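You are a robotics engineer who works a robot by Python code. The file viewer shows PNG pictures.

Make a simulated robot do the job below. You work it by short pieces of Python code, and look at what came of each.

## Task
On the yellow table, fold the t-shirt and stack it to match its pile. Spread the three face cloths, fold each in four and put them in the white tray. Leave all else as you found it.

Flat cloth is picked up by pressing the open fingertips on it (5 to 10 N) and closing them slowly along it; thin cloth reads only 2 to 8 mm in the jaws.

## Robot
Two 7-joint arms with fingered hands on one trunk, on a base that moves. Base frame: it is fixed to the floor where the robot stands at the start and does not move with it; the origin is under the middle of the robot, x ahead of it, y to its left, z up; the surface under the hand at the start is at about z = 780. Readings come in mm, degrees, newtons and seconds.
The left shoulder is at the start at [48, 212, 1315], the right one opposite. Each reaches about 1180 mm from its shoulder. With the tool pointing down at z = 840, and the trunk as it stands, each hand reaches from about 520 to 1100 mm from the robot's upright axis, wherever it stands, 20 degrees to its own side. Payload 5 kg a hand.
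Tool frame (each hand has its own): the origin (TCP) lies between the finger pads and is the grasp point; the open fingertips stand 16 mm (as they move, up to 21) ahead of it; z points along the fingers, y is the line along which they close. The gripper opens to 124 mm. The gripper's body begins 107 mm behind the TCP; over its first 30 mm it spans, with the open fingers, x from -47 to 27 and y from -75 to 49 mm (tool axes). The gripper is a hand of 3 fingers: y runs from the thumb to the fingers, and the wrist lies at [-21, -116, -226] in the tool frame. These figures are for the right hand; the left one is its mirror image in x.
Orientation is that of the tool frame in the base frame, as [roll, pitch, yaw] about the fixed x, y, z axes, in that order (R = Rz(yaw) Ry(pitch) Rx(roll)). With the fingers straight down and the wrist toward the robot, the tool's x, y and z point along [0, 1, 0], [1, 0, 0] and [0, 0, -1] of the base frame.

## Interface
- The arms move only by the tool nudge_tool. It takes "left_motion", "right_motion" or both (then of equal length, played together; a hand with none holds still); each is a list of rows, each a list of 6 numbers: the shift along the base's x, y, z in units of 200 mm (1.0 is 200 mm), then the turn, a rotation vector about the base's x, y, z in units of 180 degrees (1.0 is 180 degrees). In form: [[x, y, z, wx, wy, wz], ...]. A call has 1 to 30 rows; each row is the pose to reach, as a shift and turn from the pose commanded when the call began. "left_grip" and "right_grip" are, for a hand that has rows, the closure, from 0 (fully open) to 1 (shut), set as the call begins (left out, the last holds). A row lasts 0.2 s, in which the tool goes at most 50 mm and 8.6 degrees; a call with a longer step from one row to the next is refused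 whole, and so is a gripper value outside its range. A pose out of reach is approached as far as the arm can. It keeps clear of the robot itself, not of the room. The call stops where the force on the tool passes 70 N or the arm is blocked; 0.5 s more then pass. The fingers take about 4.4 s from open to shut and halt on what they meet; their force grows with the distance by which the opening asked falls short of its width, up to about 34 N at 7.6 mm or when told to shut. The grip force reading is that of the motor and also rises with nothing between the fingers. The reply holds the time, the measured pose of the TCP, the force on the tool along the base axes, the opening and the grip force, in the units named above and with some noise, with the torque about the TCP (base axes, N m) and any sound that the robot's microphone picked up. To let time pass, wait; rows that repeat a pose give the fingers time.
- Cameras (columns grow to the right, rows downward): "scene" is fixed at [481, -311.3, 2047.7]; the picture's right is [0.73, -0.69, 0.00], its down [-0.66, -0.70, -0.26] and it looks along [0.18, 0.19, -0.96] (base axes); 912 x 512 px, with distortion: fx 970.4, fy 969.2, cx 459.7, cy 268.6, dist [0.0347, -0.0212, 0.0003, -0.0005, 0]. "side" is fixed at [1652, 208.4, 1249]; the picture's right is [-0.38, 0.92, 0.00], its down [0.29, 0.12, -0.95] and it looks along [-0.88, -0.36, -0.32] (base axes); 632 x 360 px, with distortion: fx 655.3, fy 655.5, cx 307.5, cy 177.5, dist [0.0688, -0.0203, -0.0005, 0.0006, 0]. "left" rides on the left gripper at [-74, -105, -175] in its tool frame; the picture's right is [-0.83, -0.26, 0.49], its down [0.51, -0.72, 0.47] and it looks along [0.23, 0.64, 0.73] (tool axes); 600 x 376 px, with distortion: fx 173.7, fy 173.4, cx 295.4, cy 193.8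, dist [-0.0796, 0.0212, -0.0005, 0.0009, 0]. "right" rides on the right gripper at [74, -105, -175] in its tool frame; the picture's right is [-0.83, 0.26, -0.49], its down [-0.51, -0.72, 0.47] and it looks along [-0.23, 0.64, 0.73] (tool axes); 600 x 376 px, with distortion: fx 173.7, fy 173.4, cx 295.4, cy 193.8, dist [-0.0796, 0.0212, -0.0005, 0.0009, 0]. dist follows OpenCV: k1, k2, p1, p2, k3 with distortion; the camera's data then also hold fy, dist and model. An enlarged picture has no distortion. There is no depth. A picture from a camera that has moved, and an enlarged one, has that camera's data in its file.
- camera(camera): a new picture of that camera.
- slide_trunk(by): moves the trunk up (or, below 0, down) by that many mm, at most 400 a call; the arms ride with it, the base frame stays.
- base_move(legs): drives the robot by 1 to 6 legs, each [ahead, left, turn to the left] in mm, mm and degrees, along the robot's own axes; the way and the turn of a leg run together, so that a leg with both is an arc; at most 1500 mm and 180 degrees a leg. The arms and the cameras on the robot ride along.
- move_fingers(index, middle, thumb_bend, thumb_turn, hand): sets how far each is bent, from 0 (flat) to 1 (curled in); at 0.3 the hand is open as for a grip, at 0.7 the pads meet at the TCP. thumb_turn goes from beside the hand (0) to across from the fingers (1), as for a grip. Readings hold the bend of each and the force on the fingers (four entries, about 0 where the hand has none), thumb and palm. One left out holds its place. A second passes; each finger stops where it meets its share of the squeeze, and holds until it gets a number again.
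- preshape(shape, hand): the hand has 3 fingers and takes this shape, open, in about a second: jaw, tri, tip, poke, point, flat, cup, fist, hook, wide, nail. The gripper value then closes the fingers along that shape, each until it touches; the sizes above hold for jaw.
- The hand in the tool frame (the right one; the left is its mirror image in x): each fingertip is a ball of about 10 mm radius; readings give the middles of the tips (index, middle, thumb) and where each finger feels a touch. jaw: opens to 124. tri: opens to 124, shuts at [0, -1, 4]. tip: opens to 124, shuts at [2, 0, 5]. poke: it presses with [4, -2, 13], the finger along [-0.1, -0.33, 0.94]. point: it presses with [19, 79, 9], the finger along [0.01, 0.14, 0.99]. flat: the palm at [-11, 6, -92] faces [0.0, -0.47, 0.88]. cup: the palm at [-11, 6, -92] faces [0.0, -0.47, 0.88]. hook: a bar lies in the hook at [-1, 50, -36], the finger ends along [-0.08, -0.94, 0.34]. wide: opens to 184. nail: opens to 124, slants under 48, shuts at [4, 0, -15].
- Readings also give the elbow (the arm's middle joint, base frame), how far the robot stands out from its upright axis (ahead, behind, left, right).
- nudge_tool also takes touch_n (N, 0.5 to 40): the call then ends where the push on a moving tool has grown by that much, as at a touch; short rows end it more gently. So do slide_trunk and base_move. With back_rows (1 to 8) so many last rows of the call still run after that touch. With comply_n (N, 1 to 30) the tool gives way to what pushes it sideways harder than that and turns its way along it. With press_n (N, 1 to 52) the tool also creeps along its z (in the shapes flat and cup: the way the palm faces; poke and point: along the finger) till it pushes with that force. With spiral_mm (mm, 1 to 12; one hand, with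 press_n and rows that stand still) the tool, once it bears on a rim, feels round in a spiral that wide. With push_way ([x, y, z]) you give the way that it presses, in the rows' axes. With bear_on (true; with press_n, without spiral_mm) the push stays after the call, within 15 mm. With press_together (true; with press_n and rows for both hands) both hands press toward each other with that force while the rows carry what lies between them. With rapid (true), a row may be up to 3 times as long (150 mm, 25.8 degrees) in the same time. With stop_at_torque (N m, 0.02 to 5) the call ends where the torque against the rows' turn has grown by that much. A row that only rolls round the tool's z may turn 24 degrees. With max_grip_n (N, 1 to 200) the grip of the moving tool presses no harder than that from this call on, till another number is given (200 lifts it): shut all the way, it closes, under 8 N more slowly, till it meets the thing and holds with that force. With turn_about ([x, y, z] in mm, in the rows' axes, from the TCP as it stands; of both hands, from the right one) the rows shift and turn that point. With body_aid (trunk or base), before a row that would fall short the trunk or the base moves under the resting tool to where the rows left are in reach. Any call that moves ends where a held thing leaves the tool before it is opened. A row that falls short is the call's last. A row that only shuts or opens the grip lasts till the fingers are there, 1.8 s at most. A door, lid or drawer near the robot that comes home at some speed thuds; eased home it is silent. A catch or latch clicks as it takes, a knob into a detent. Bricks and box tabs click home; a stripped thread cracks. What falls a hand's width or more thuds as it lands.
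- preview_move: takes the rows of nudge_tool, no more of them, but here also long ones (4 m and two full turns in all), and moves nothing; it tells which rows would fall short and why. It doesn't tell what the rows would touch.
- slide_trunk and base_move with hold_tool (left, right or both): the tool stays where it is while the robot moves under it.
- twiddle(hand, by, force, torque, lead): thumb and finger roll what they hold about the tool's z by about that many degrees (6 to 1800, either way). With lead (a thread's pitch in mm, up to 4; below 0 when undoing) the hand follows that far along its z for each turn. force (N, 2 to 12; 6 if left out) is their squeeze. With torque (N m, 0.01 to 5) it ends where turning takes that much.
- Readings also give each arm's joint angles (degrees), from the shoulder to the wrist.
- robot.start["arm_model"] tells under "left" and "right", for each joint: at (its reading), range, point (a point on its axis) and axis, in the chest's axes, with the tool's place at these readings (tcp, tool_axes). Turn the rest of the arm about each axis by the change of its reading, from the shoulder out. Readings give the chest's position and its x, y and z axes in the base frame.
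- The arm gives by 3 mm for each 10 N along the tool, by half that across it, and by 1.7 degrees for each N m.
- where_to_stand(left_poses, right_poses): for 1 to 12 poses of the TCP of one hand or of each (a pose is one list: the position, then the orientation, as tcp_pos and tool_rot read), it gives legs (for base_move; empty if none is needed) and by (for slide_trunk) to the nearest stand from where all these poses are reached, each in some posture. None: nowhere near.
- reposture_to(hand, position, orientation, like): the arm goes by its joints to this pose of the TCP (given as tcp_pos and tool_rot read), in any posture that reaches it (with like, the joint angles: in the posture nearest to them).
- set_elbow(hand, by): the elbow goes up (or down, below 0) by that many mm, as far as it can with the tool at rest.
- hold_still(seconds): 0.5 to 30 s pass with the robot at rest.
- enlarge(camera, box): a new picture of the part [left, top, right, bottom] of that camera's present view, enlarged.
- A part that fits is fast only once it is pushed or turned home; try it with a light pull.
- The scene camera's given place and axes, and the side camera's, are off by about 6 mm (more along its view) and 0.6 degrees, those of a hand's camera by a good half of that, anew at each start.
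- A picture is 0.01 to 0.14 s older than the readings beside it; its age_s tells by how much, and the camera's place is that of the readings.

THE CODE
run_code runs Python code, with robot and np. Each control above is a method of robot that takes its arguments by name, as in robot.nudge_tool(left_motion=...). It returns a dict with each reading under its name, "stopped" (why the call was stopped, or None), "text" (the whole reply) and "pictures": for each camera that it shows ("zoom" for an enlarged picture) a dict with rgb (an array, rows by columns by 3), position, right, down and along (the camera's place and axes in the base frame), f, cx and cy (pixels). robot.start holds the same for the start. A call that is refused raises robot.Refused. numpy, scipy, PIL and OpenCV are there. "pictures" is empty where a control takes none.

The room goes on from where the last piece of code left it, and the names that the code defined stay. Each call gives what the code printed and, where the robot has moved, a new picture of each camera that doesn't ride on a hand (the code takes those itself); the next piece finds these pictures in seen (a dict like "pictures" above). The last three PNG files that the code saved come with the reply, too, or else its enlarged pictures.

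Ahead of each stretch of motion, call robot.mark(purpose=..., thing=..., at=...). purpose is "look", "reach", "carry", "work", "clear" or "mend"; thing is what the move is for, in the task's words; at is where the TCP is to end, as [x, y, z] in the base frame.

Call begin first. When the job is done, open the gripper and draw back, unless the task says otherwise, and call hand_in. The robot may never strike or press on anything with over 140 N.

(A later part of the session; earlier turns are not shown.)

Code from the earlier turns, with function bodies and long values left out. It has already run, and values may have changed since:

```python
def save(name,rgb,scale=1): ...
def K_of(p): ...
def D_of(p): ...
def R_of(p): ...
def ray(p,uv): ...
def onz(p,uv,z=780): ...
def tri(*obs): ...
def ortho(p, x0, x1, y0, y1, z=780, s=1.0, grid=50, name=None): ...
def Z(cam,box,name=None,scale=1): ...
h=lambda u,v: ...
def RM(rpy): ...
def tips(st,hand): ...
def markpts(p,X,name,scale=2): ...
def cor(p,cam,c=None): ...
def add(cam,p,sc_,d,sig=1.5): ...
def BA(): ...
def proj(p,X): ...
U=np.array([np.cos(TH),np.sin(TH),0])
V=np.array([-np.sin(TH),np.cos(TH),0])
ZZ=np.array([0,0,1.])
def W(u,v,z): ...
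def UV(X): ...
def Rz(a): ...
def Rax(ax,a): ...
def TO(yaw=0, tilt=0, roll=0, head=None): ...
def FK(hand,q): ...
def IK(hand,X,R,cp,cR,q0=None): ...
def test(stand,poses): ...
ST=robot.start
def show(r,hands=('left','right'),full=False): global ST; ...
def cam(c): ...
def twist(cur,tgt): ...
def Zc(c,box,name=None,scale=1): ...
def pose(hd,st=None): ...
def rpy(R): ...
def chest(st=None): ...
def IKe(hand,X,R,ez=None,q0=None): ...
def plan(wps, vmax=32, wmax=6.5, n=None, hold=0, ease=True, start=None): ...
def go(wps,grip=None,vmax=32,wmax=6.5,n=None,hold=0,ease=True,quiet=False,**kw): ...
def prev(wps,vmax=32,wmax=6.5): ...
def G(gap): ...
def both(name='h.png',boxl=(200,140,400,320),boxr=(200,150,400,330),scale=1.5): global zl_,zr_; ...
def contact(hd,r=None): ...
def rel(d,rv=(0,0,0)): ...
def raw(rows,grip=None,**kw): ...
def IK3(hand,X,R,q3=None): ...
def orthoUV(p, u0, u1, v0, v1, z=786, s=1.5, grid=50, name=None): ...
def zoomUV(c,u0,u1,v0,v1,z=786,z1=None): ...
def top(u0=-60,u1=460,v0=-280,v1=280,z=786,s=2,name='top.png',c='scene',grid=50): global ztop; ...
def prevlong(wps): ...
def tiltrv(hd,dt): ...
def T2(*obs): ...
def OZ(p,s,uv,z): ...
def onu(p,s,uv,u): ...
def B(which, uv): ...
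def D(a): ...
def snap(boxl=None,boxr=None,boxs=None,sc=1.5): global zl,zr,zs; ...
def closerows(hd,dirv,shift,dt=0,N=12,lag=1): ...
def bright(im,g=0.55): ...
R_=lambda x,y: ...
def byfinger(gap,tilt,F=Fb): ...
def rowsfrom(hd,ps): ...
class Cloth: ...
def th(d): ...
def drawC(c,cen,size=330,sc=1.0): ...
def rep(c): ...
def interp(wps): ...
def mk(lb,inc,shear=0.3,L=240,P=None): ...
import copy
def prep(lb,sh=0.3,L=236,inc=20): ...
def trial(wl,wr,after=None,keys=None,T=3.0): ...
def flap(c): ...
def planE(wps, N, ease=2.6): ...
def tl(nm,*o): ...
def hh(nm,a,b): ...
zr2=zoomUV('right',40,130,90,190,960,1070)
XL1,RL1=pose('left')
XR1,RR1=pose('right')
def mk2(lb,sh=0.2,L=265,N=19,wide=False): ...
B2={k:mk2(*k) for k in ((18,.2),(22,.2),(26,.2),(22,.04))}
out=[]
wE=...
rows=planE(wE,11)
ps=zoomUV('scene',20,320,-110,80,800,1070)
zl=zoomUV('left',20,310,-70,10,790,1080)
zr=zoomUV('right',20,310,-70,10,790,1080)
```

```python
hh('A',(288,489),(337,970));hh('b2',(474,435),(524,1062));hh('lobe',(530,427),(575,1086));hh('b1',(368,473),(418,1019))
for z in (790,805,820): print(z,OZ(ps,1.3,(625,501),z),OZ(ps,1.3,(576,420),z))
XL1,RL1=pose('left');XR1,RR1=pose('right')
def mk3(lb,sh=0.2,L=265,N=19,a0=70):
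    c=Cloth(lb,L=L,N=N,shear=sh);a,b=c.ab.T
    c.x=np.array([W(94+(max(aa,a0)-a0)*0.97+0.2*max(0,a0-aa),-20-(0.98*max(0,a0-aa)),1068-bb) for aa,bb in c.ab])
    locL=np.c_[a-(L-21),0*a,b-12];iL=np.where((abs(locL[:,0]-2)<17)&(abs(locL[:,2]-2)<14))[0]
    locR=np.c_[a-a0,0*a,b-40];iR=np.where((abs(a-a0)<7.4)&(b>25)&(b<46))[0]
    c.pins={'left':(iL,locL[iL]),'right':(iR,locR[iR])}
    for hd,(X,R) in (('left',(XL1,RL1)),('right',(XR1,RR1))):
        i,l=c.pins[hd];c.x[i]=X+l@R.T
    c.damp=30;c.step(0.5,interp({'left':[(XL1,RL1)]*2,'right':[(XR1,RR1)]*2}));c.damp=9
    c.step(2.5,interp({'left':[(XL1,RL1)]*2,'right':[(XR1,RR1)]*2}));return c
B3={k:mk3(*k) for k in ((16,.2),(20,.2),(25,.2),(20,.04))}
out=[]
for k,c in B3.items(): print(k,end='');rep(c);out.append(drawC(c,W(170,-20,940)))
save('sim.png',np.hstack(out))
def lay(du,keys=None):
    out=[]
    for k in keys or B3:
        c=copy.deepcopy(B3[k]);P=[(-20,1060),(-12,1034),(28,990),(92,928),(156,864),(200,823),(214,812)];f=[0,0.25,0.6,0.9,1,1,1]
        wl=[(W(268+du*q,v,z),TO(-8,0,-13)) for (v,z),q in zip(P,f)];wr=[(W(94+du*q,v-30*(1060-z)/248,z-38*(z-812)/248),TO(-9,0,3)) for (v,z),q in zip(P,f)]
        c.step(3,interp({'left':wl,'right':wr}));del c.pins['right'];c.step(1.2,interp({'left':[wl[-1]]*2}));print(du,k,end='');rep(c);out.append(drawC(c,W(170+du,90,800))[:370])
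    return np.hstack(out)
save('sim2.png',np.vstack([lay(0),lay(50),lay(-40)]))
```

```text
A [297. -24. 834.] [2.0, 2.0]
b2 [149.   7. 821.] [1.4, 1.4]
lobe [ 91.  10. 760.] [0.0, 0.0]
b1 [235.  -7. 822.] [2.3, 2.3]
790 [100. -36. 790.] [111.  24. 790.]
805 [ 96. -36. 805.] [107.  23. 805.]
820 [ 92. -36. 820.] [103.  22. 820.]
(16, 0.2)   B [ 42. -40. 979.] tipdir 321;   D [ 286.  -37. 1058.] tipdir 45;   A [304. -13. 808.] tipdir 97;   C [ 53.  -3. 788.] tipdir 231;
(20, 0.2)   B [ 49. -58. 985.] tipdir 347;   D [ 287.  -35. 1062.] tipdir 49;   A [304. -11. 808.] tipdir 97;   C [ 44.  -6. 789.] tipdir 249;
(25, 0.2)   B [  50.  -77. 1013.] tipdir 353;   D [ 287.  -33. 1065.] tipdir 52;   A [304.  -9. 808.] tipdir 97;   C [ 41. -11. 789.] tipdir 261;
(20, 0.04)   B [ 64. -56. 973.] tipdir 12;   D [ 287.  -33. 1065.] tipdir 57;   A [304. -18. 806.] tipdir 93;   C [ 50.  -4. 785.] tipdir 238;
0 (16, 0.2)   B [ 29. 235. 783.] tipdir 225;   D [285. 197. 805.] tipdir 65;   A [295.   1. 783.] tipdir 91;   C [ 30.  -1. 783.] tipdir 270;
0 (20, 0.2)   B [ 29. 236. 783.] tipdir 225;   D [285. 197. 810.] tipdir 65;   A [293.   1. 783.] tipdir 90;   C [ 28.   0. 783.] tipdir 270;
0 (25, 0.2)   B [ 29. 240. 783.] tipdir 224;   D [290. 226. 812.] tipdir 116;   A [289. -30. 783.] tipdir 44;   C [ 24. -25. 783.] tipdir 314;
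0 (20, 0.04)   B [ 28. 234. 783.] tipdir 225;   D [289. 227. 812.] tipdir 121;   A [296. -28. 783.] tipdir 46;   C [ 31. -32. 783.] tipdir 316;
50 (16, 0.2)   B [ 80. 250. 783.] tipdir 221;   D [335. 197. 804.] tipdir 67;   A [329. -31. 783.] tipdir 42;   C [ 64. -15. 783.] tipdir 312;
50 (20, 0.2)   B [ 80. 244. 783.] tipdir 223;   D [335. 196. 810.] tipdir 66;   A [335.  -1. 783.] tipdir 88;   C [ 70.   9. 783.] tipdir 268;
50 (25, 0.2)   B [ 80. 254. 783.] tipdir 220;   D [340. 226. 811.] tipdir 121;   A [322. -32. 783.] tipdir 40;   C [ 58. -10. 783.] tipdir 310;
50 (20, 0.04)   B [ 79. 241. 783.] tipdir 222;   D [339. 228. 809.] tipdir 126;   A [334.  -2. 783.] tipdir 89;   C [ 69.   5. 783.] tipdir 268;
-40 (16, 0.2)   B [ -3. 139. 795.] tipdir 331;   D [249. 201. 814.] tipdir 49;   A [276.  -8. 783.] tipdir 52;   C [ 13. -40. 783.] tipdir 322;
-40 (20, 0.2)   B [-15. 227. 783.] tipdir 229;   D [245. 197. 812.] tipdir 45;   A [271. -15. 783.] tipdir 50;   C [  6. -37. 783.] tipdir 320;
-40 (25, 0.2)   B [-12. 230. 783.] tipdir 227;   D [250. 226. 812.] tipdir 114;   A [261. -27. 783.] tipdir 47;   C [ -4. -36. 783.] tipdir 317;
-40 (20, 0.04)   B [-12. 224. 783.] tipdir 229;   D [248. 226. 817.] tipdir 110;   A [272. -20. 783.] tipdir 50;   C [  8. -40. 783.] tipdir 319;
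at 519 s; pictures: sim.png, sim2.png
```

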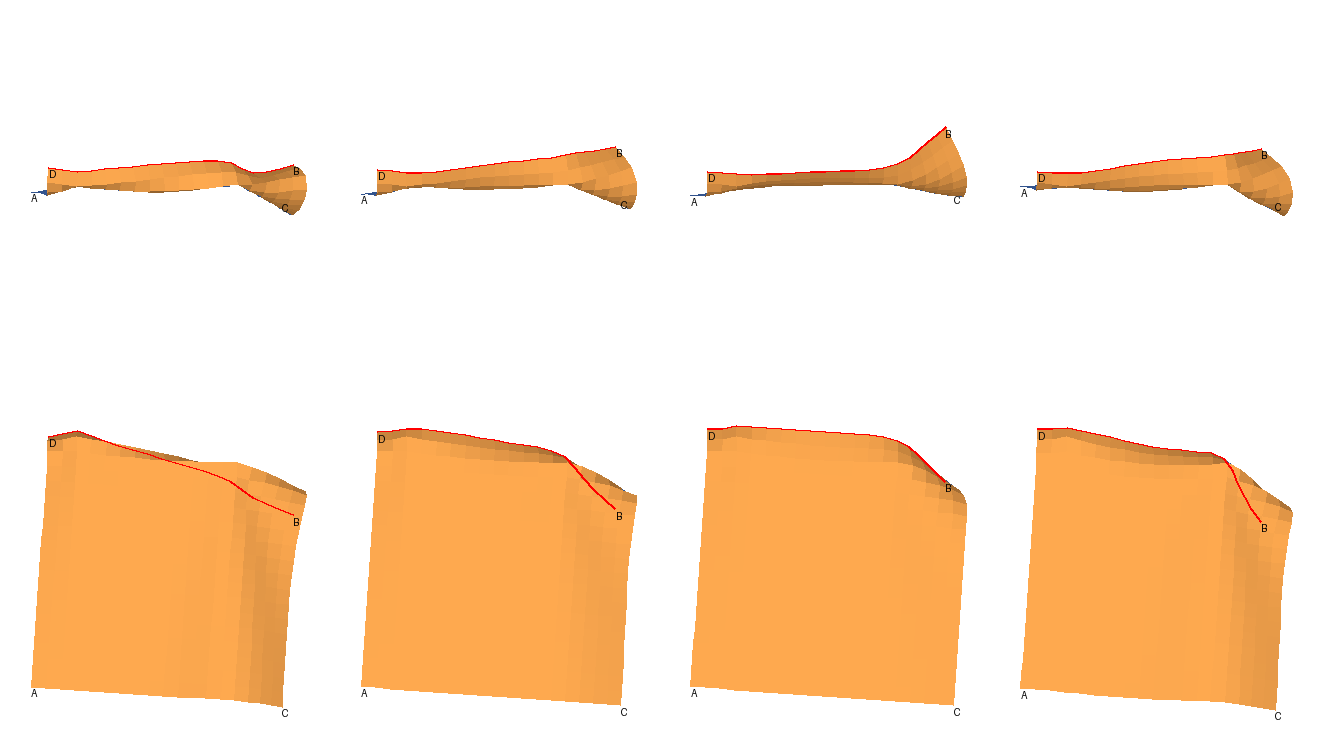

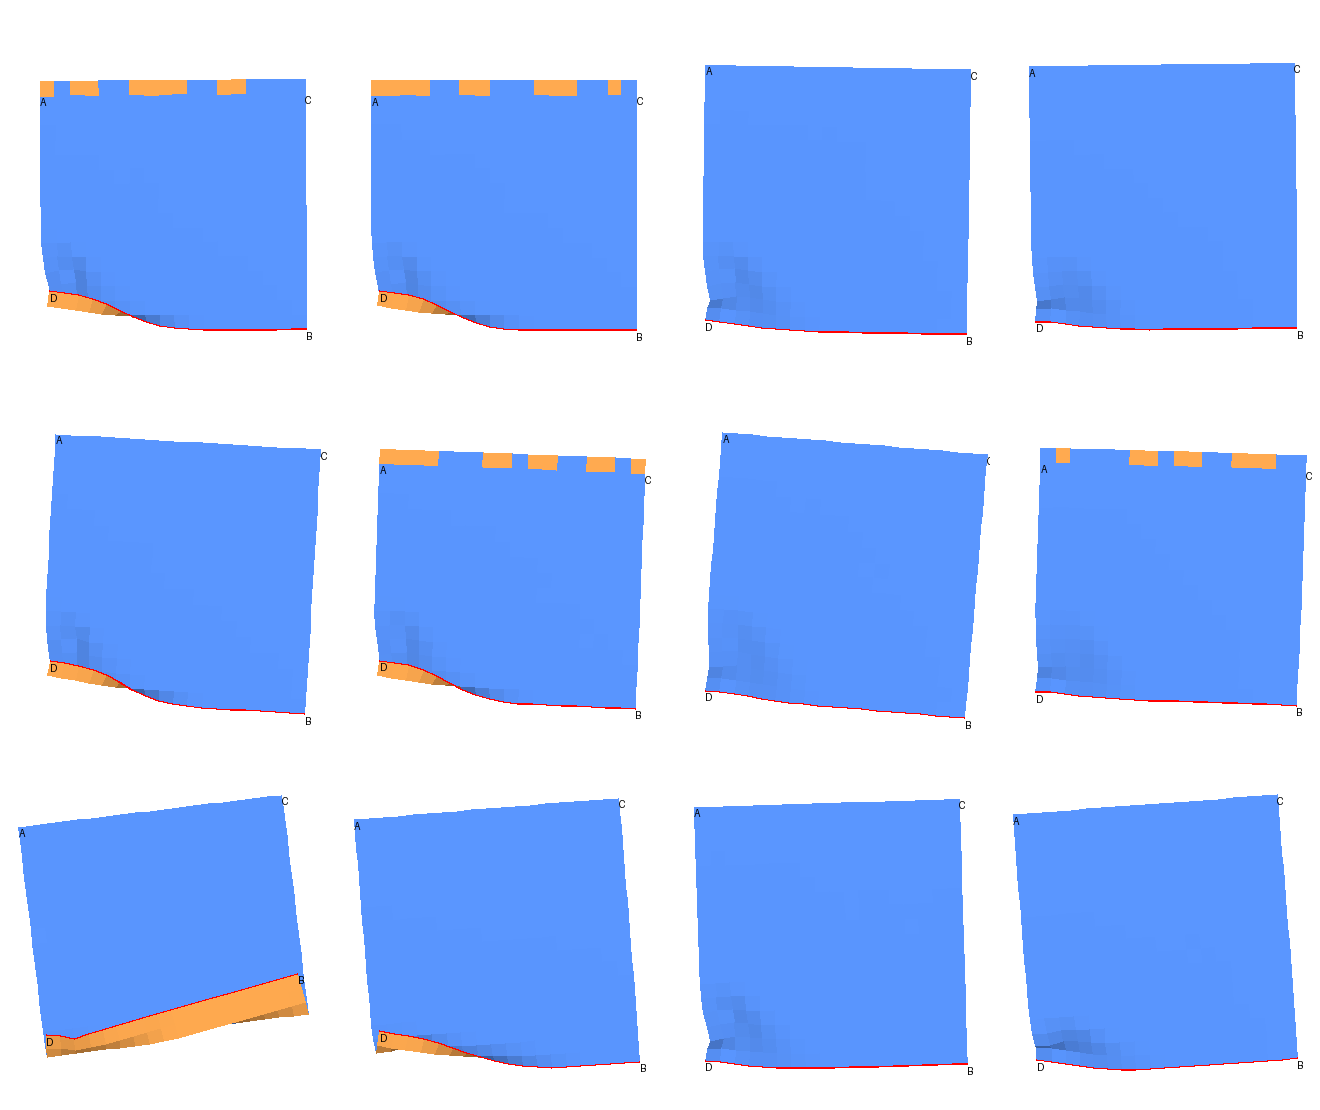

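```python
wE={'right':[(94,-20,1021.5,-9,0,3),(95,2,1003,-8,1,3),(96,40,966,-6,3,3),(97,94,911,-3,5,3),(98,150,855,0,8,3),(98,190,820,0,10,3),(98,205,811,0,10,3)],
    'left':[(267.5,-20,1059.5,-8,0,-13),(268,4,1036,-8,1,-13),(269,46,992,-7,3,-13),(270,108,930,-6,6,-12),(271,172,866,-5,9,-11),(272,216,826,-4,12,-10),(272,233,813,-4,12,-10)]}
rows=planE(wE,17)
r=raw(rows)
top(-40,360,-80,300,786,2)
zl=zoomUV('left',10,310,-30,260,780,830);zr=zoomUV('right',10,310,-30,260,780,830);save('h.png',np.vstack([bright(zl['rgb'],.7),bright(zr['rgb'],.7)]),1.5)
```

```text
right max step 21.1 1.3
left max step 23.1 1.7
t 526.0 stopped: None | base [893.0, 454.6, -94.4]
  right uvz [ 98.2 204.8 811.8] rot [170.1, -3.3, -4.7] F [-0.2, -0.1, 0.4] gap 0.0 gF 33.8 ff [0.0, 0.0, 0.0, 0.1, 0.0, 0.0] elb [367.0, 162.1, 1061.1] q [66.8, 42.2, -87.5, 125.0, 2.4, -81.0, 90.4]
  left uvz [273.  232.7 813.8] rot [168.2, 9.9, -10.8] F [-0.5, 0.5, -0.1] gap 0.0 gF 34.0 ff [0.0, 0.1, 0.0, 0.0, 0.0, 0.0] elb [1453.0, 283.9, 1000.9] q [28.3, 50.8, -45.2, 129.9, 3.9, -58.9, 64.8]
at 526 s; pictures: scene, side, top.png, h.png
```

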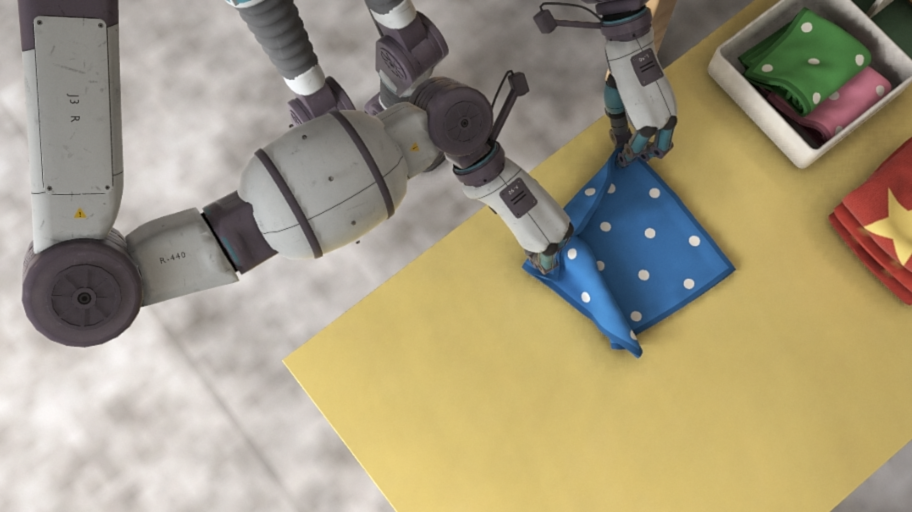

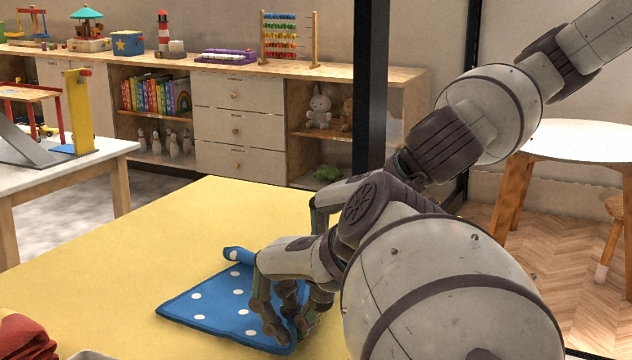

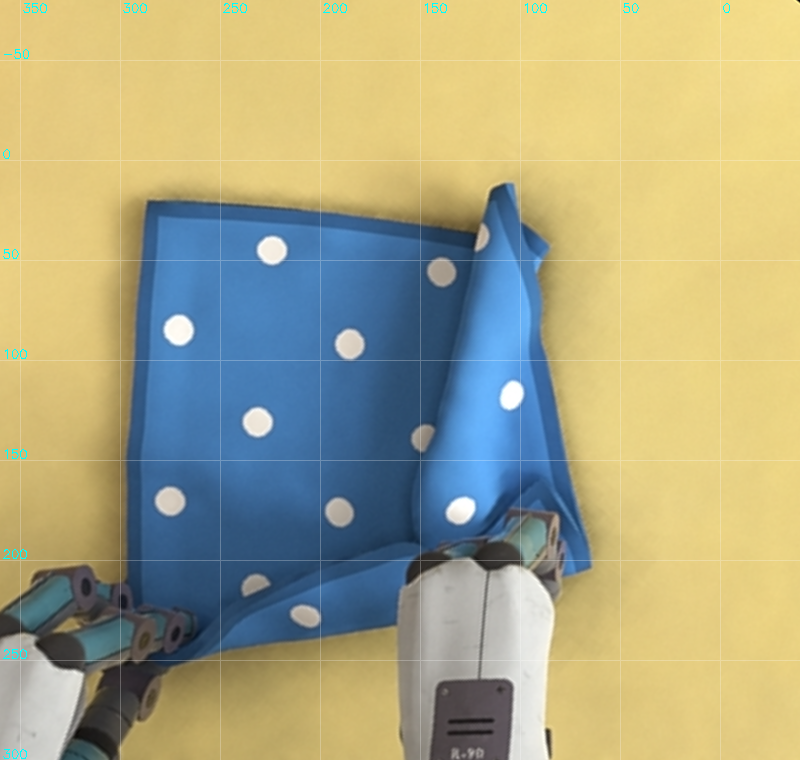

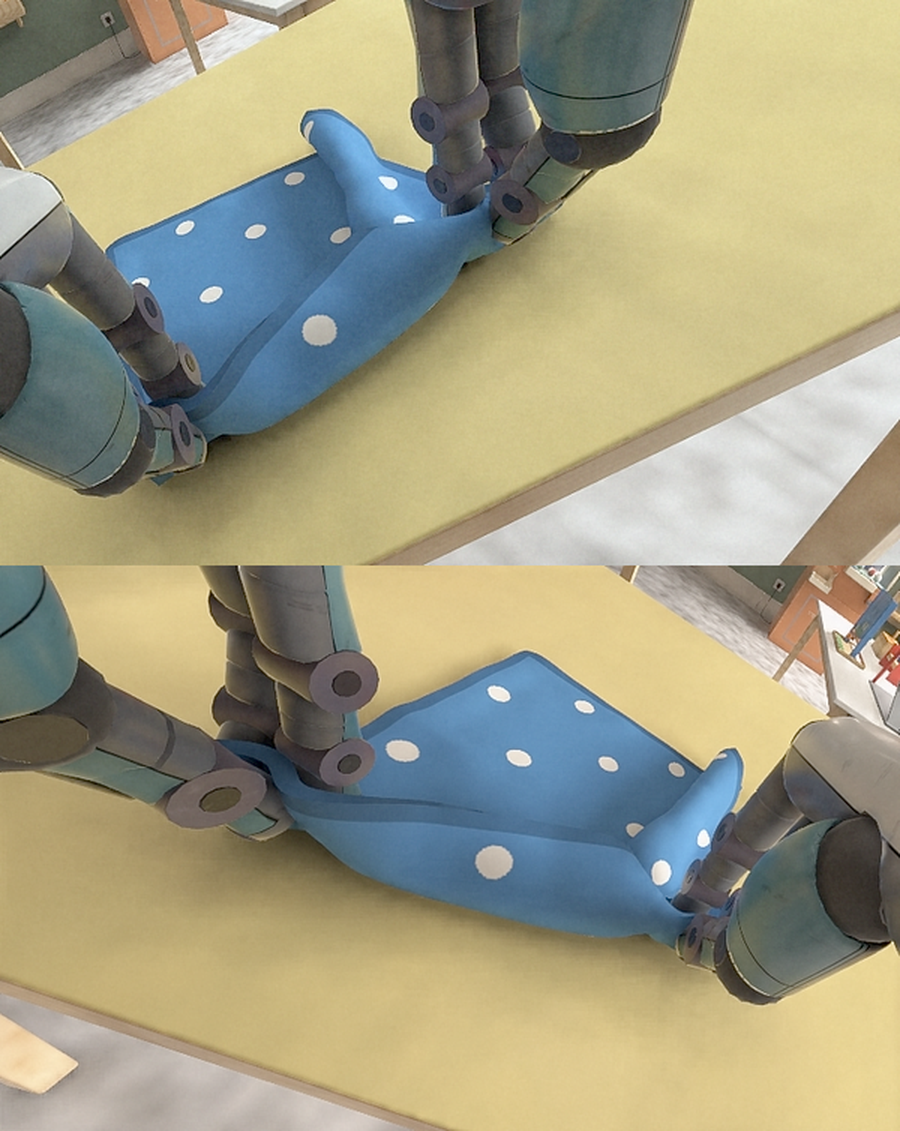

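```python
ps=Zc('scene',(510,215,680,370),'zs.png',1.3)
zd=Zc('side',(205,235,315,310));save('zd.png',bright(zd['rgb'],.65),1.5)
zl=zoomUV('left',50,170,0,240,780,830);save('zl.png',bright(zl['rgb'],.7),1.5)
```

```text
at 526 s; pictures: zs.png, zd.png, zl.png
```

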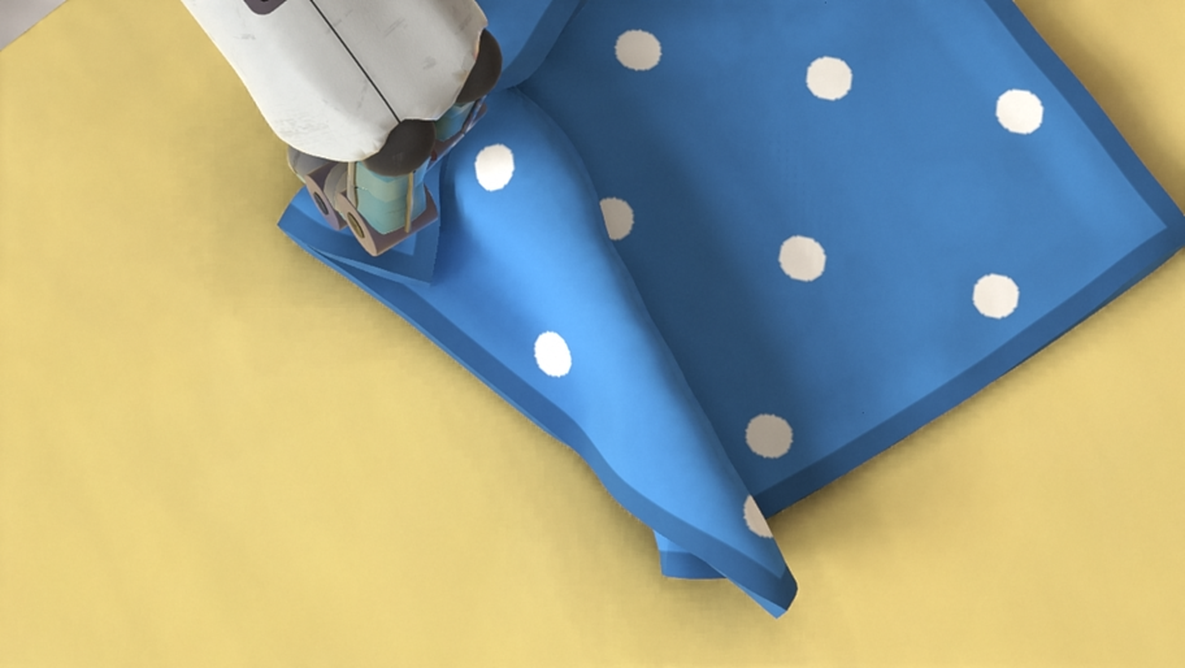

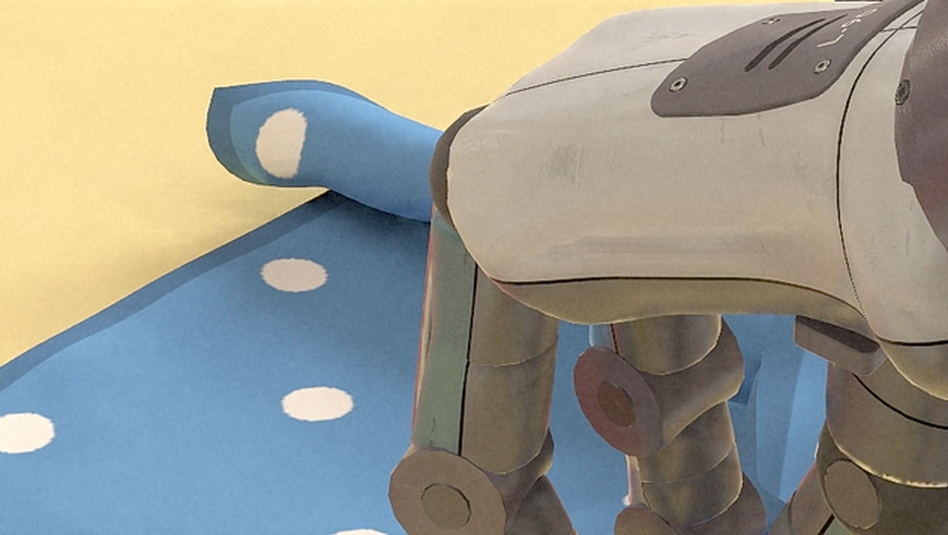

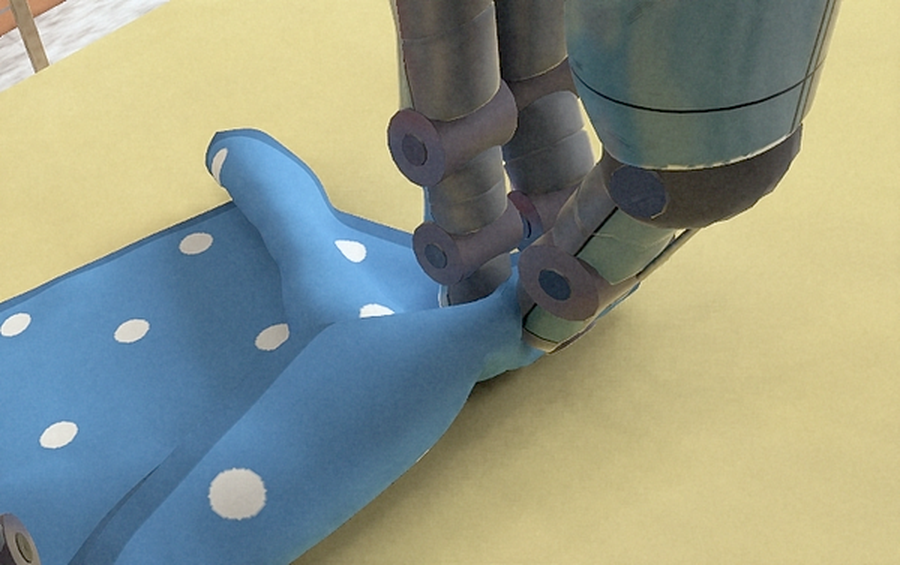

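```python
robot.mark(purpose='clear',thing='blue face cloth: let the right grip go, to take the very corner',at=W(55,225,885).tolist())
P=[(98,206,812),(98,209,812),(97,213,813),(96,217,815),(93,221,822),(86,225,838),(75,227,858),(63,226,876),(56,225,885)]
r=raw({'right':rowsfrom('right',[(W(*p),TO(k*1.0,10-k*0.8,3-k*0.3)) for k,p in enumerate(P)])},grip={'right':G(36)})
top(-40,360,-80,300,786,2)
zl=zoomUV('left',10,310,-30,260,780,830);zr=zoomUV('right',10,310,-30,260,780,830);save('h.png',np.vstack([bright(zl['rgb'],.7),bright(zr['rgb'],.7)]),1.5)
```

```text
t 528.5 stopped: None | base [893.0, 454.6, -94.4]
  right uvz [ 56.1 225.3 885.3] rot [176.1, -0.5, 2.8] F [-0.4, 0.5, -0.1] gap 37.6 gF 0.0 ff [0.0, 0.1, 0.1, 0.1, 0.1, 0.0] elb [318.0, 171.1, 1125.2] q [74.3, 50.2, -84.7, 133.5, 18.9, -79.5, 79.4]
at 528 s; pictures: scene, side, top.png, h.png
```

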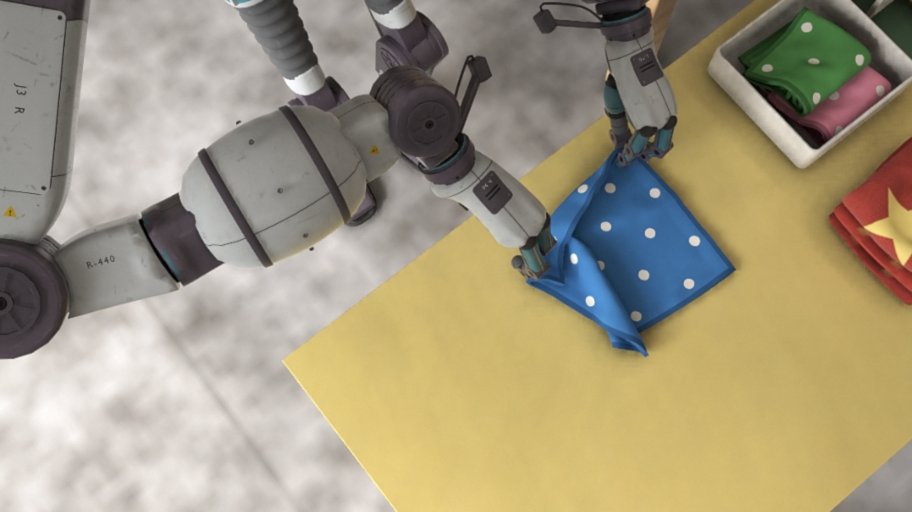

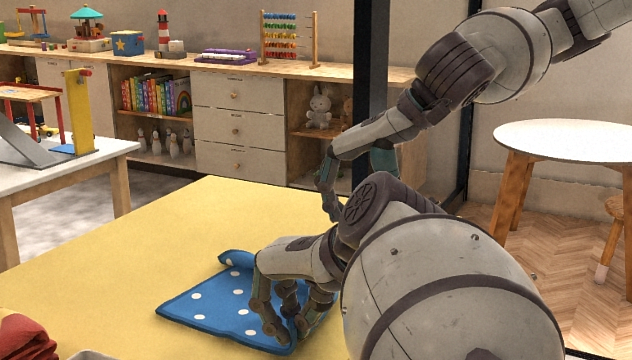

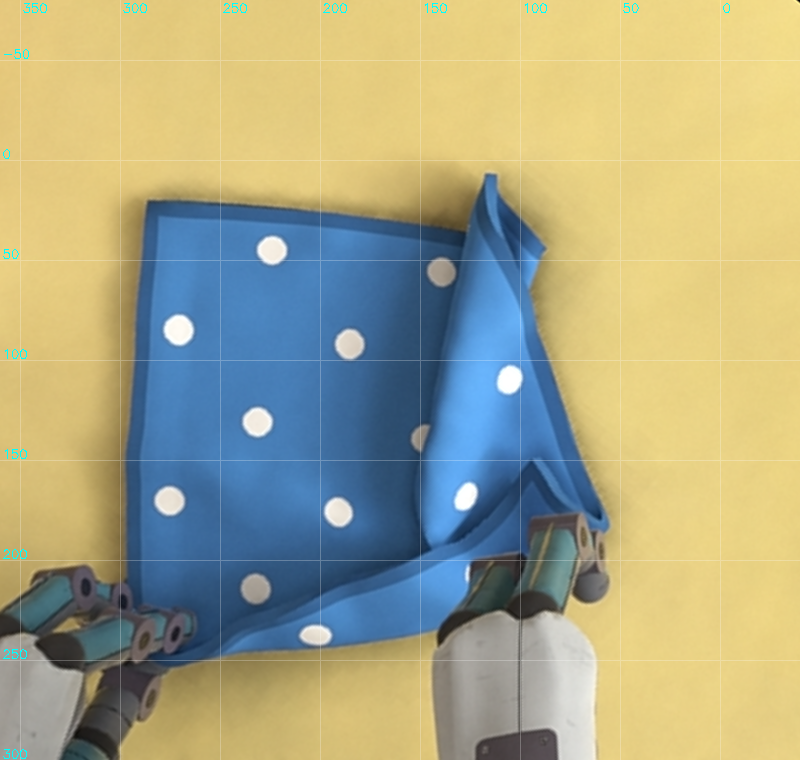

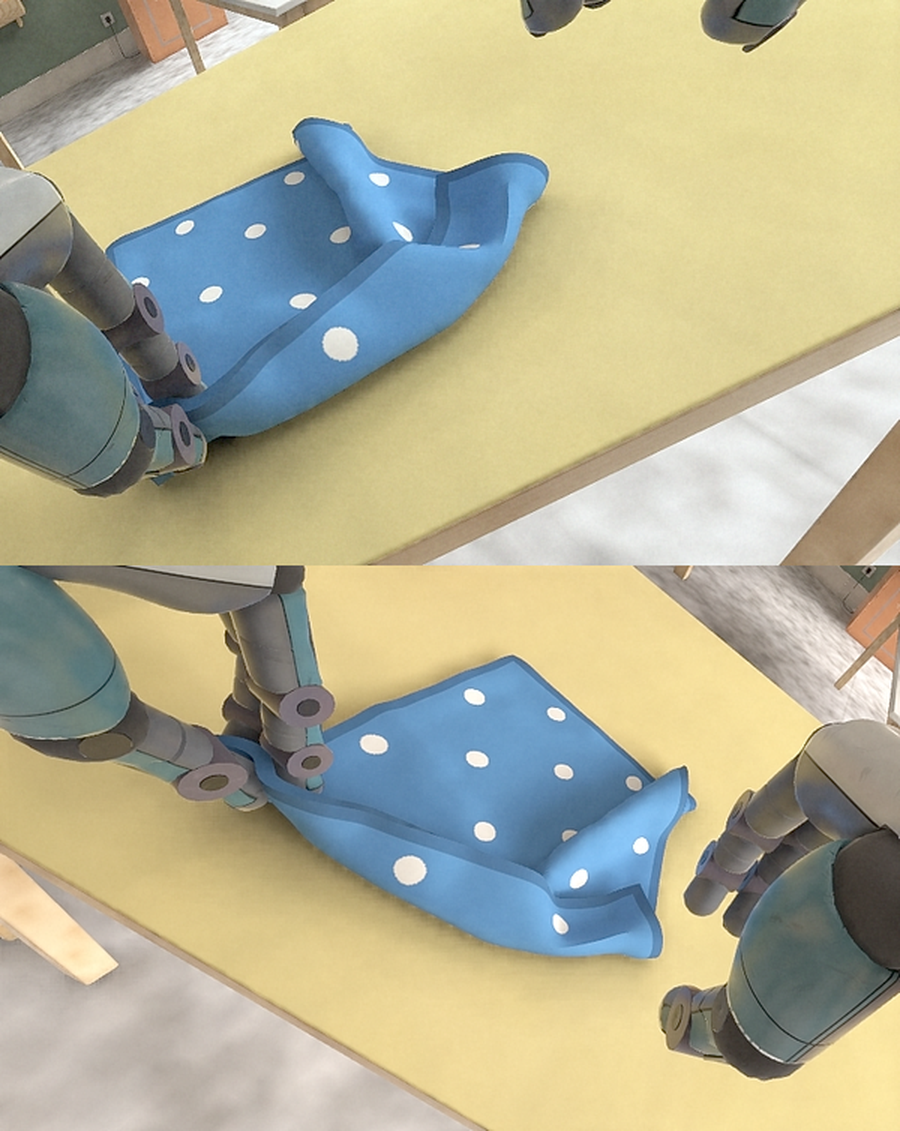

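```python
zl=zoomUV('left',40,160,130,240,780,850);save('zl.png',bright(zl['rgb'],.7),1.5)
zr=zoomUV('right',40,160,130,240,780,850);save('zr.png',bright(zr['rgb'],.7),1.5)
ps=Zc('scene',(505,215,615,315),'zs.png',1.2)
```

```text
at 528 s; pictures: zl.png, zr.png, zs.png
```

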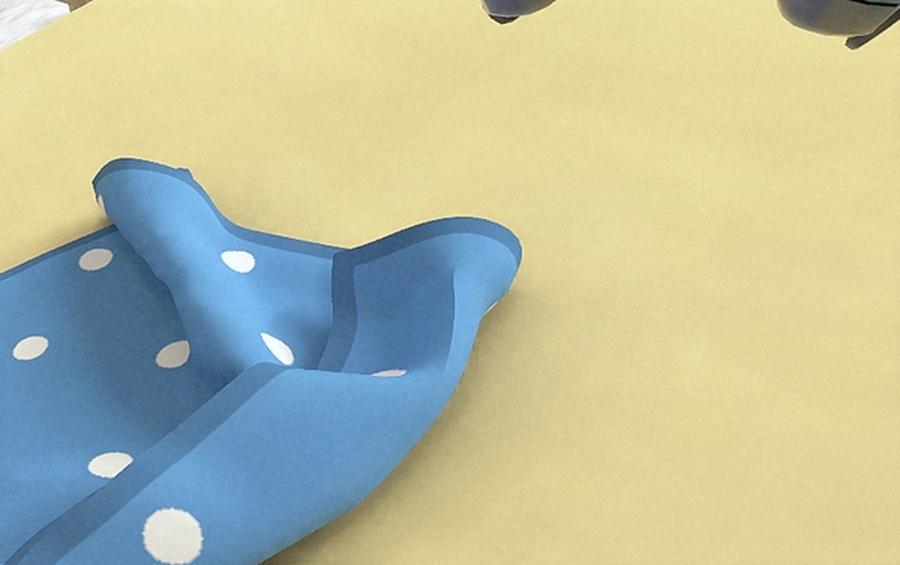

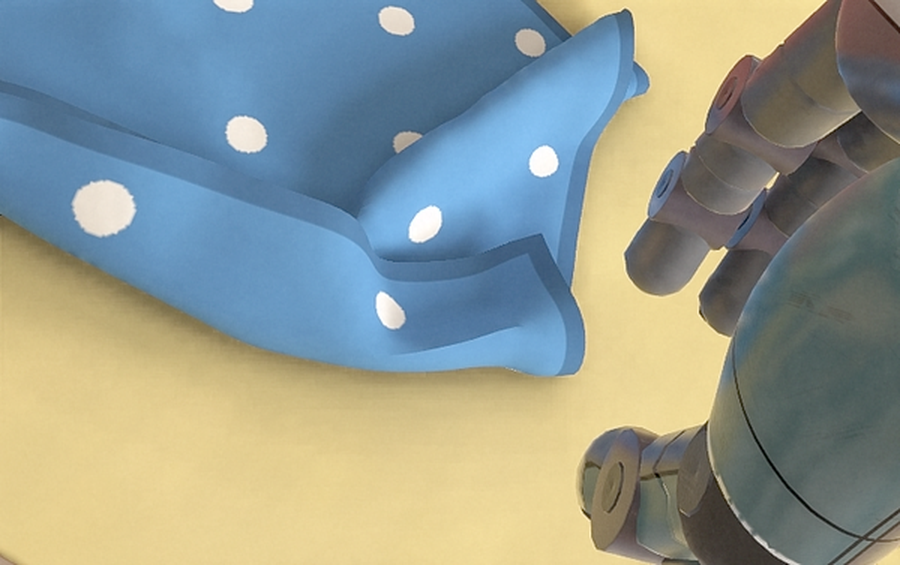

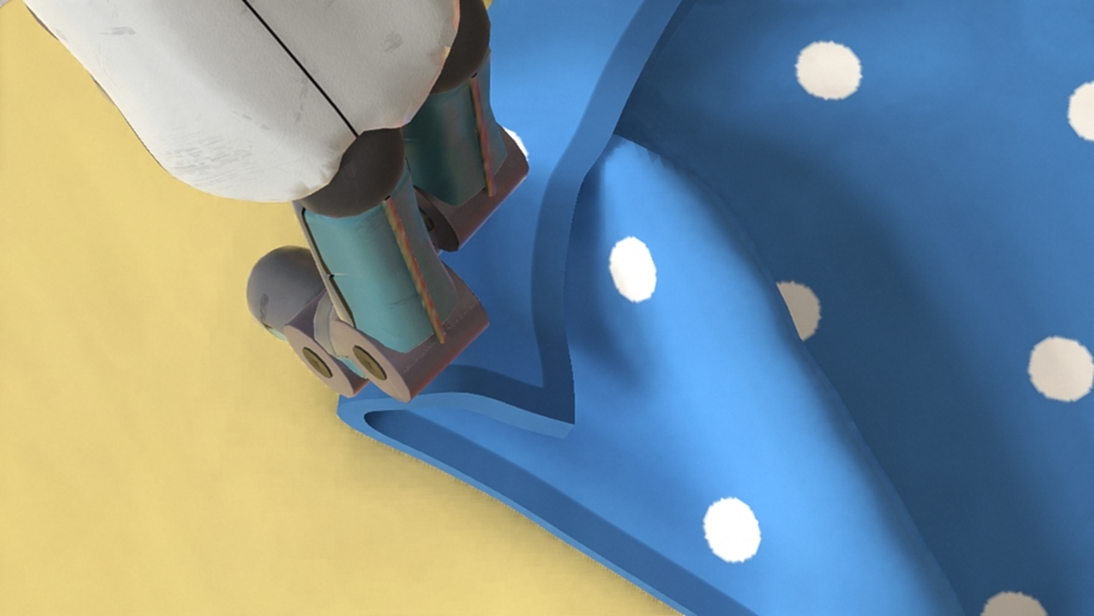

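```python
def t3(nm,l=None,r_=None,s=None):
    o=[x for x in ((zl,1.5,l),(zr,1.5,r_),(ps,1.2,s)) if x[2]];p,e=T2(*o);print(nm,p,e);return p
t3('tip',(334,253),(541,234),(573,422))
t3('dot0',(389,376),(390,310))
t3('dot3',(173,537),(104,208))
t3('hem1top',(462,217),(568,287),(455,392))
t3('hem1fold',(521,257),(581,368),(340,405))
t3('hem2hump',(265,363),(352,217),(612,135))
t3('hem2dip',None,(385,261),(570,235))
t3('crease',(457,272),(520,326))
t3('ridge dot',(277,348),(425,224),(632,269))
t3('ridge dot2',(238,261),(543,161),(732,530))
t3('Ctip',(94,182),(628,10))
```

```text
tip [ 90. 147. 801.] [0.8, 1.1, 0.6]
dot0 [115. 204. 797.] [1.5, 1.5]
dot3 [194. 230. 806.] [0.3, 0.3]
hem1top [ 71. 169. 811.] [6.3, 3.2, 3.2]
hem1fold [ 54. 182. 795.] [2.3, 2.9, 1.3]
hem2hump [141. 190. 808.] [1.0, 2.0, 2.9]
hem2dip [125. 182. 784.] [2.7, 2.7]
crease [ 78. 185. 802.] [0.9, 0.9]
ridge dot [125. 166. 793.] [0.8, 1.1, 0.6]
ridge dot2 [104. 109. 790.] [0.9, 1.1, 0.5]
Ctip [112.  -3. 791.] [0.4, 0.4]
at 528 s; pictures: none, as the robot has not moved
```

```python
robot.mark(purpose='work',thing='blue face cloth: smooth the pleat out of its right edge',at=W(46,160,800).tolist())
Rs=TO(5,-7,-10)
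r=go({'right':[(W(74,165,868),TO(7,-2,-5)),(W(88,127,832),Rs),(W(89,122,807),Rs)]},grip={'right':G(5)},vmax=26)
print([UV(t).round(0) for t in tips(ST,'right')])
zl=zoomUV('left',40,160,20,240,780,850);save('zl.png',bright(zl['rgb'],.7),1.5)
zr=zoomUV('right',40,160,20,200,780,850);save('zr.png',bright(zr['rgb'],.7),1.5)
```

```text
t 530.4 stopped: None | base [893.0, 454.6, -94.4]
  right uvz [ 89.  121.3 807.2] rot [-172.6, 9.8, 1.8] F [-0.5, -0.1, 0.7] gap 4.8 gF 0.0 ff [0.0, 0.0, 0.0, 0.1, 0.0, 0.1] elb [413.9, 82.0, 1104.9] q [78.5, 34.5, -86.5, 108.0, 30.3, -82.5, 68.8]
[array([ 97., 111., 800.]), array([ 74., 108., 804.]), array([ 87., 134., 806.])]
at 530 s; pictures: scene, side, zl.png, zr.png
```

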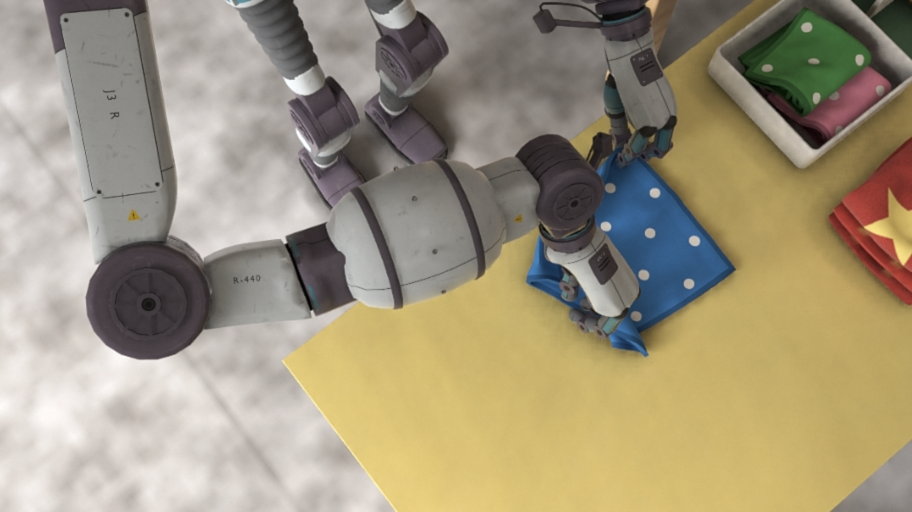

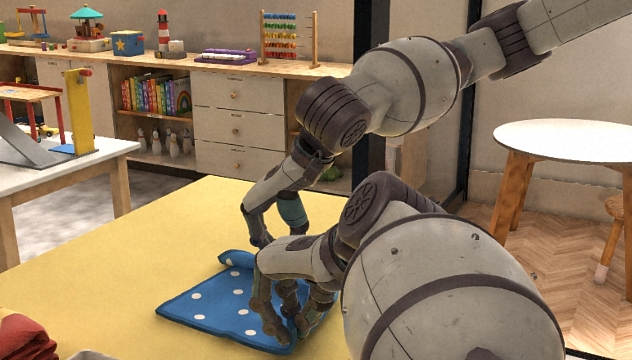

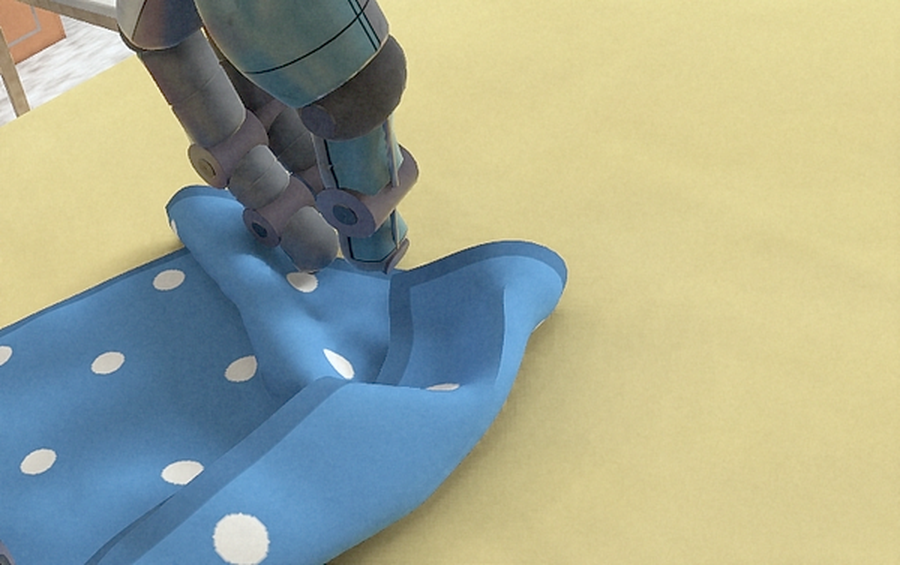

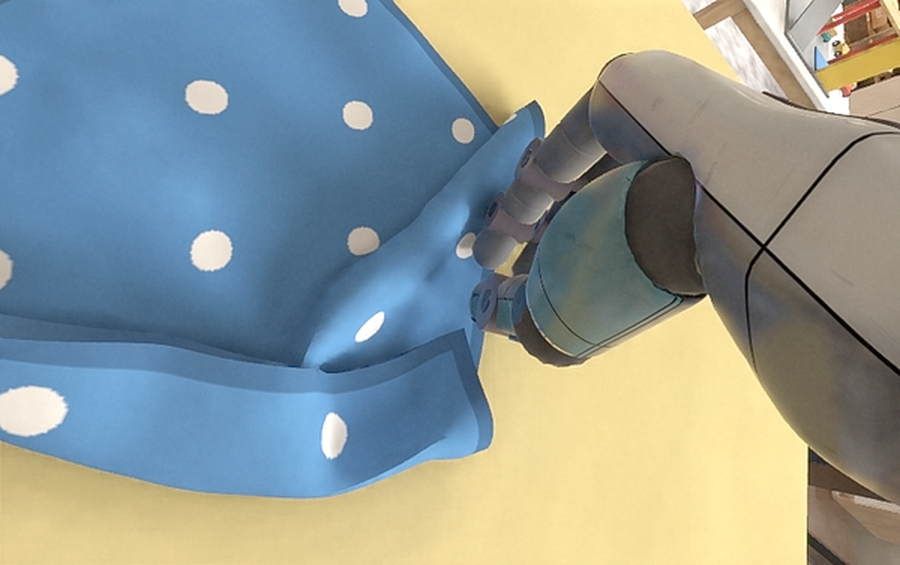

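```python
d=-46*U+36*V
rows=[rel(-4*ZZ),rel(-7*ZZ),rel(-8*ZZ)]+[rel(-8*ZZ+d*f) for f in (0.05,0.16,0.3,0.45,0.6,0.75,0.88,0.96,1)]
r=raw({'right':rows},press_n=3)
top(-40,360,-80,300,786,2)
zl=zoomUV('left',10,200,0,280,780,850);save('zl.png',bright(zl['rgb'],.7),1.5)
zr=zoomUV('right',10,200,0,280,780,830);save('zr.png',bright(zr['rgb'],.7),1.5)
```

```text
t 533.2 stopped: None | base [893.0, 454.6, -94.4]
  right uvz [ 43.7 157.3 802.5] rot [-172.8, 9.8, 1.8] F [-0.1, -0.2, 1.2] gap 5.6 gF 0.1 ff [0.1, 0.1, 0.1, 0.0, 0.1, 0.1] elb [372.0, 119.9, 1105.8] q [76.0, 41.0, -86.3, 114.5, 28.2, -82.0, 69.4]
at 533 s; pictures: scene, side, top.png, zl.png, zr.png
```

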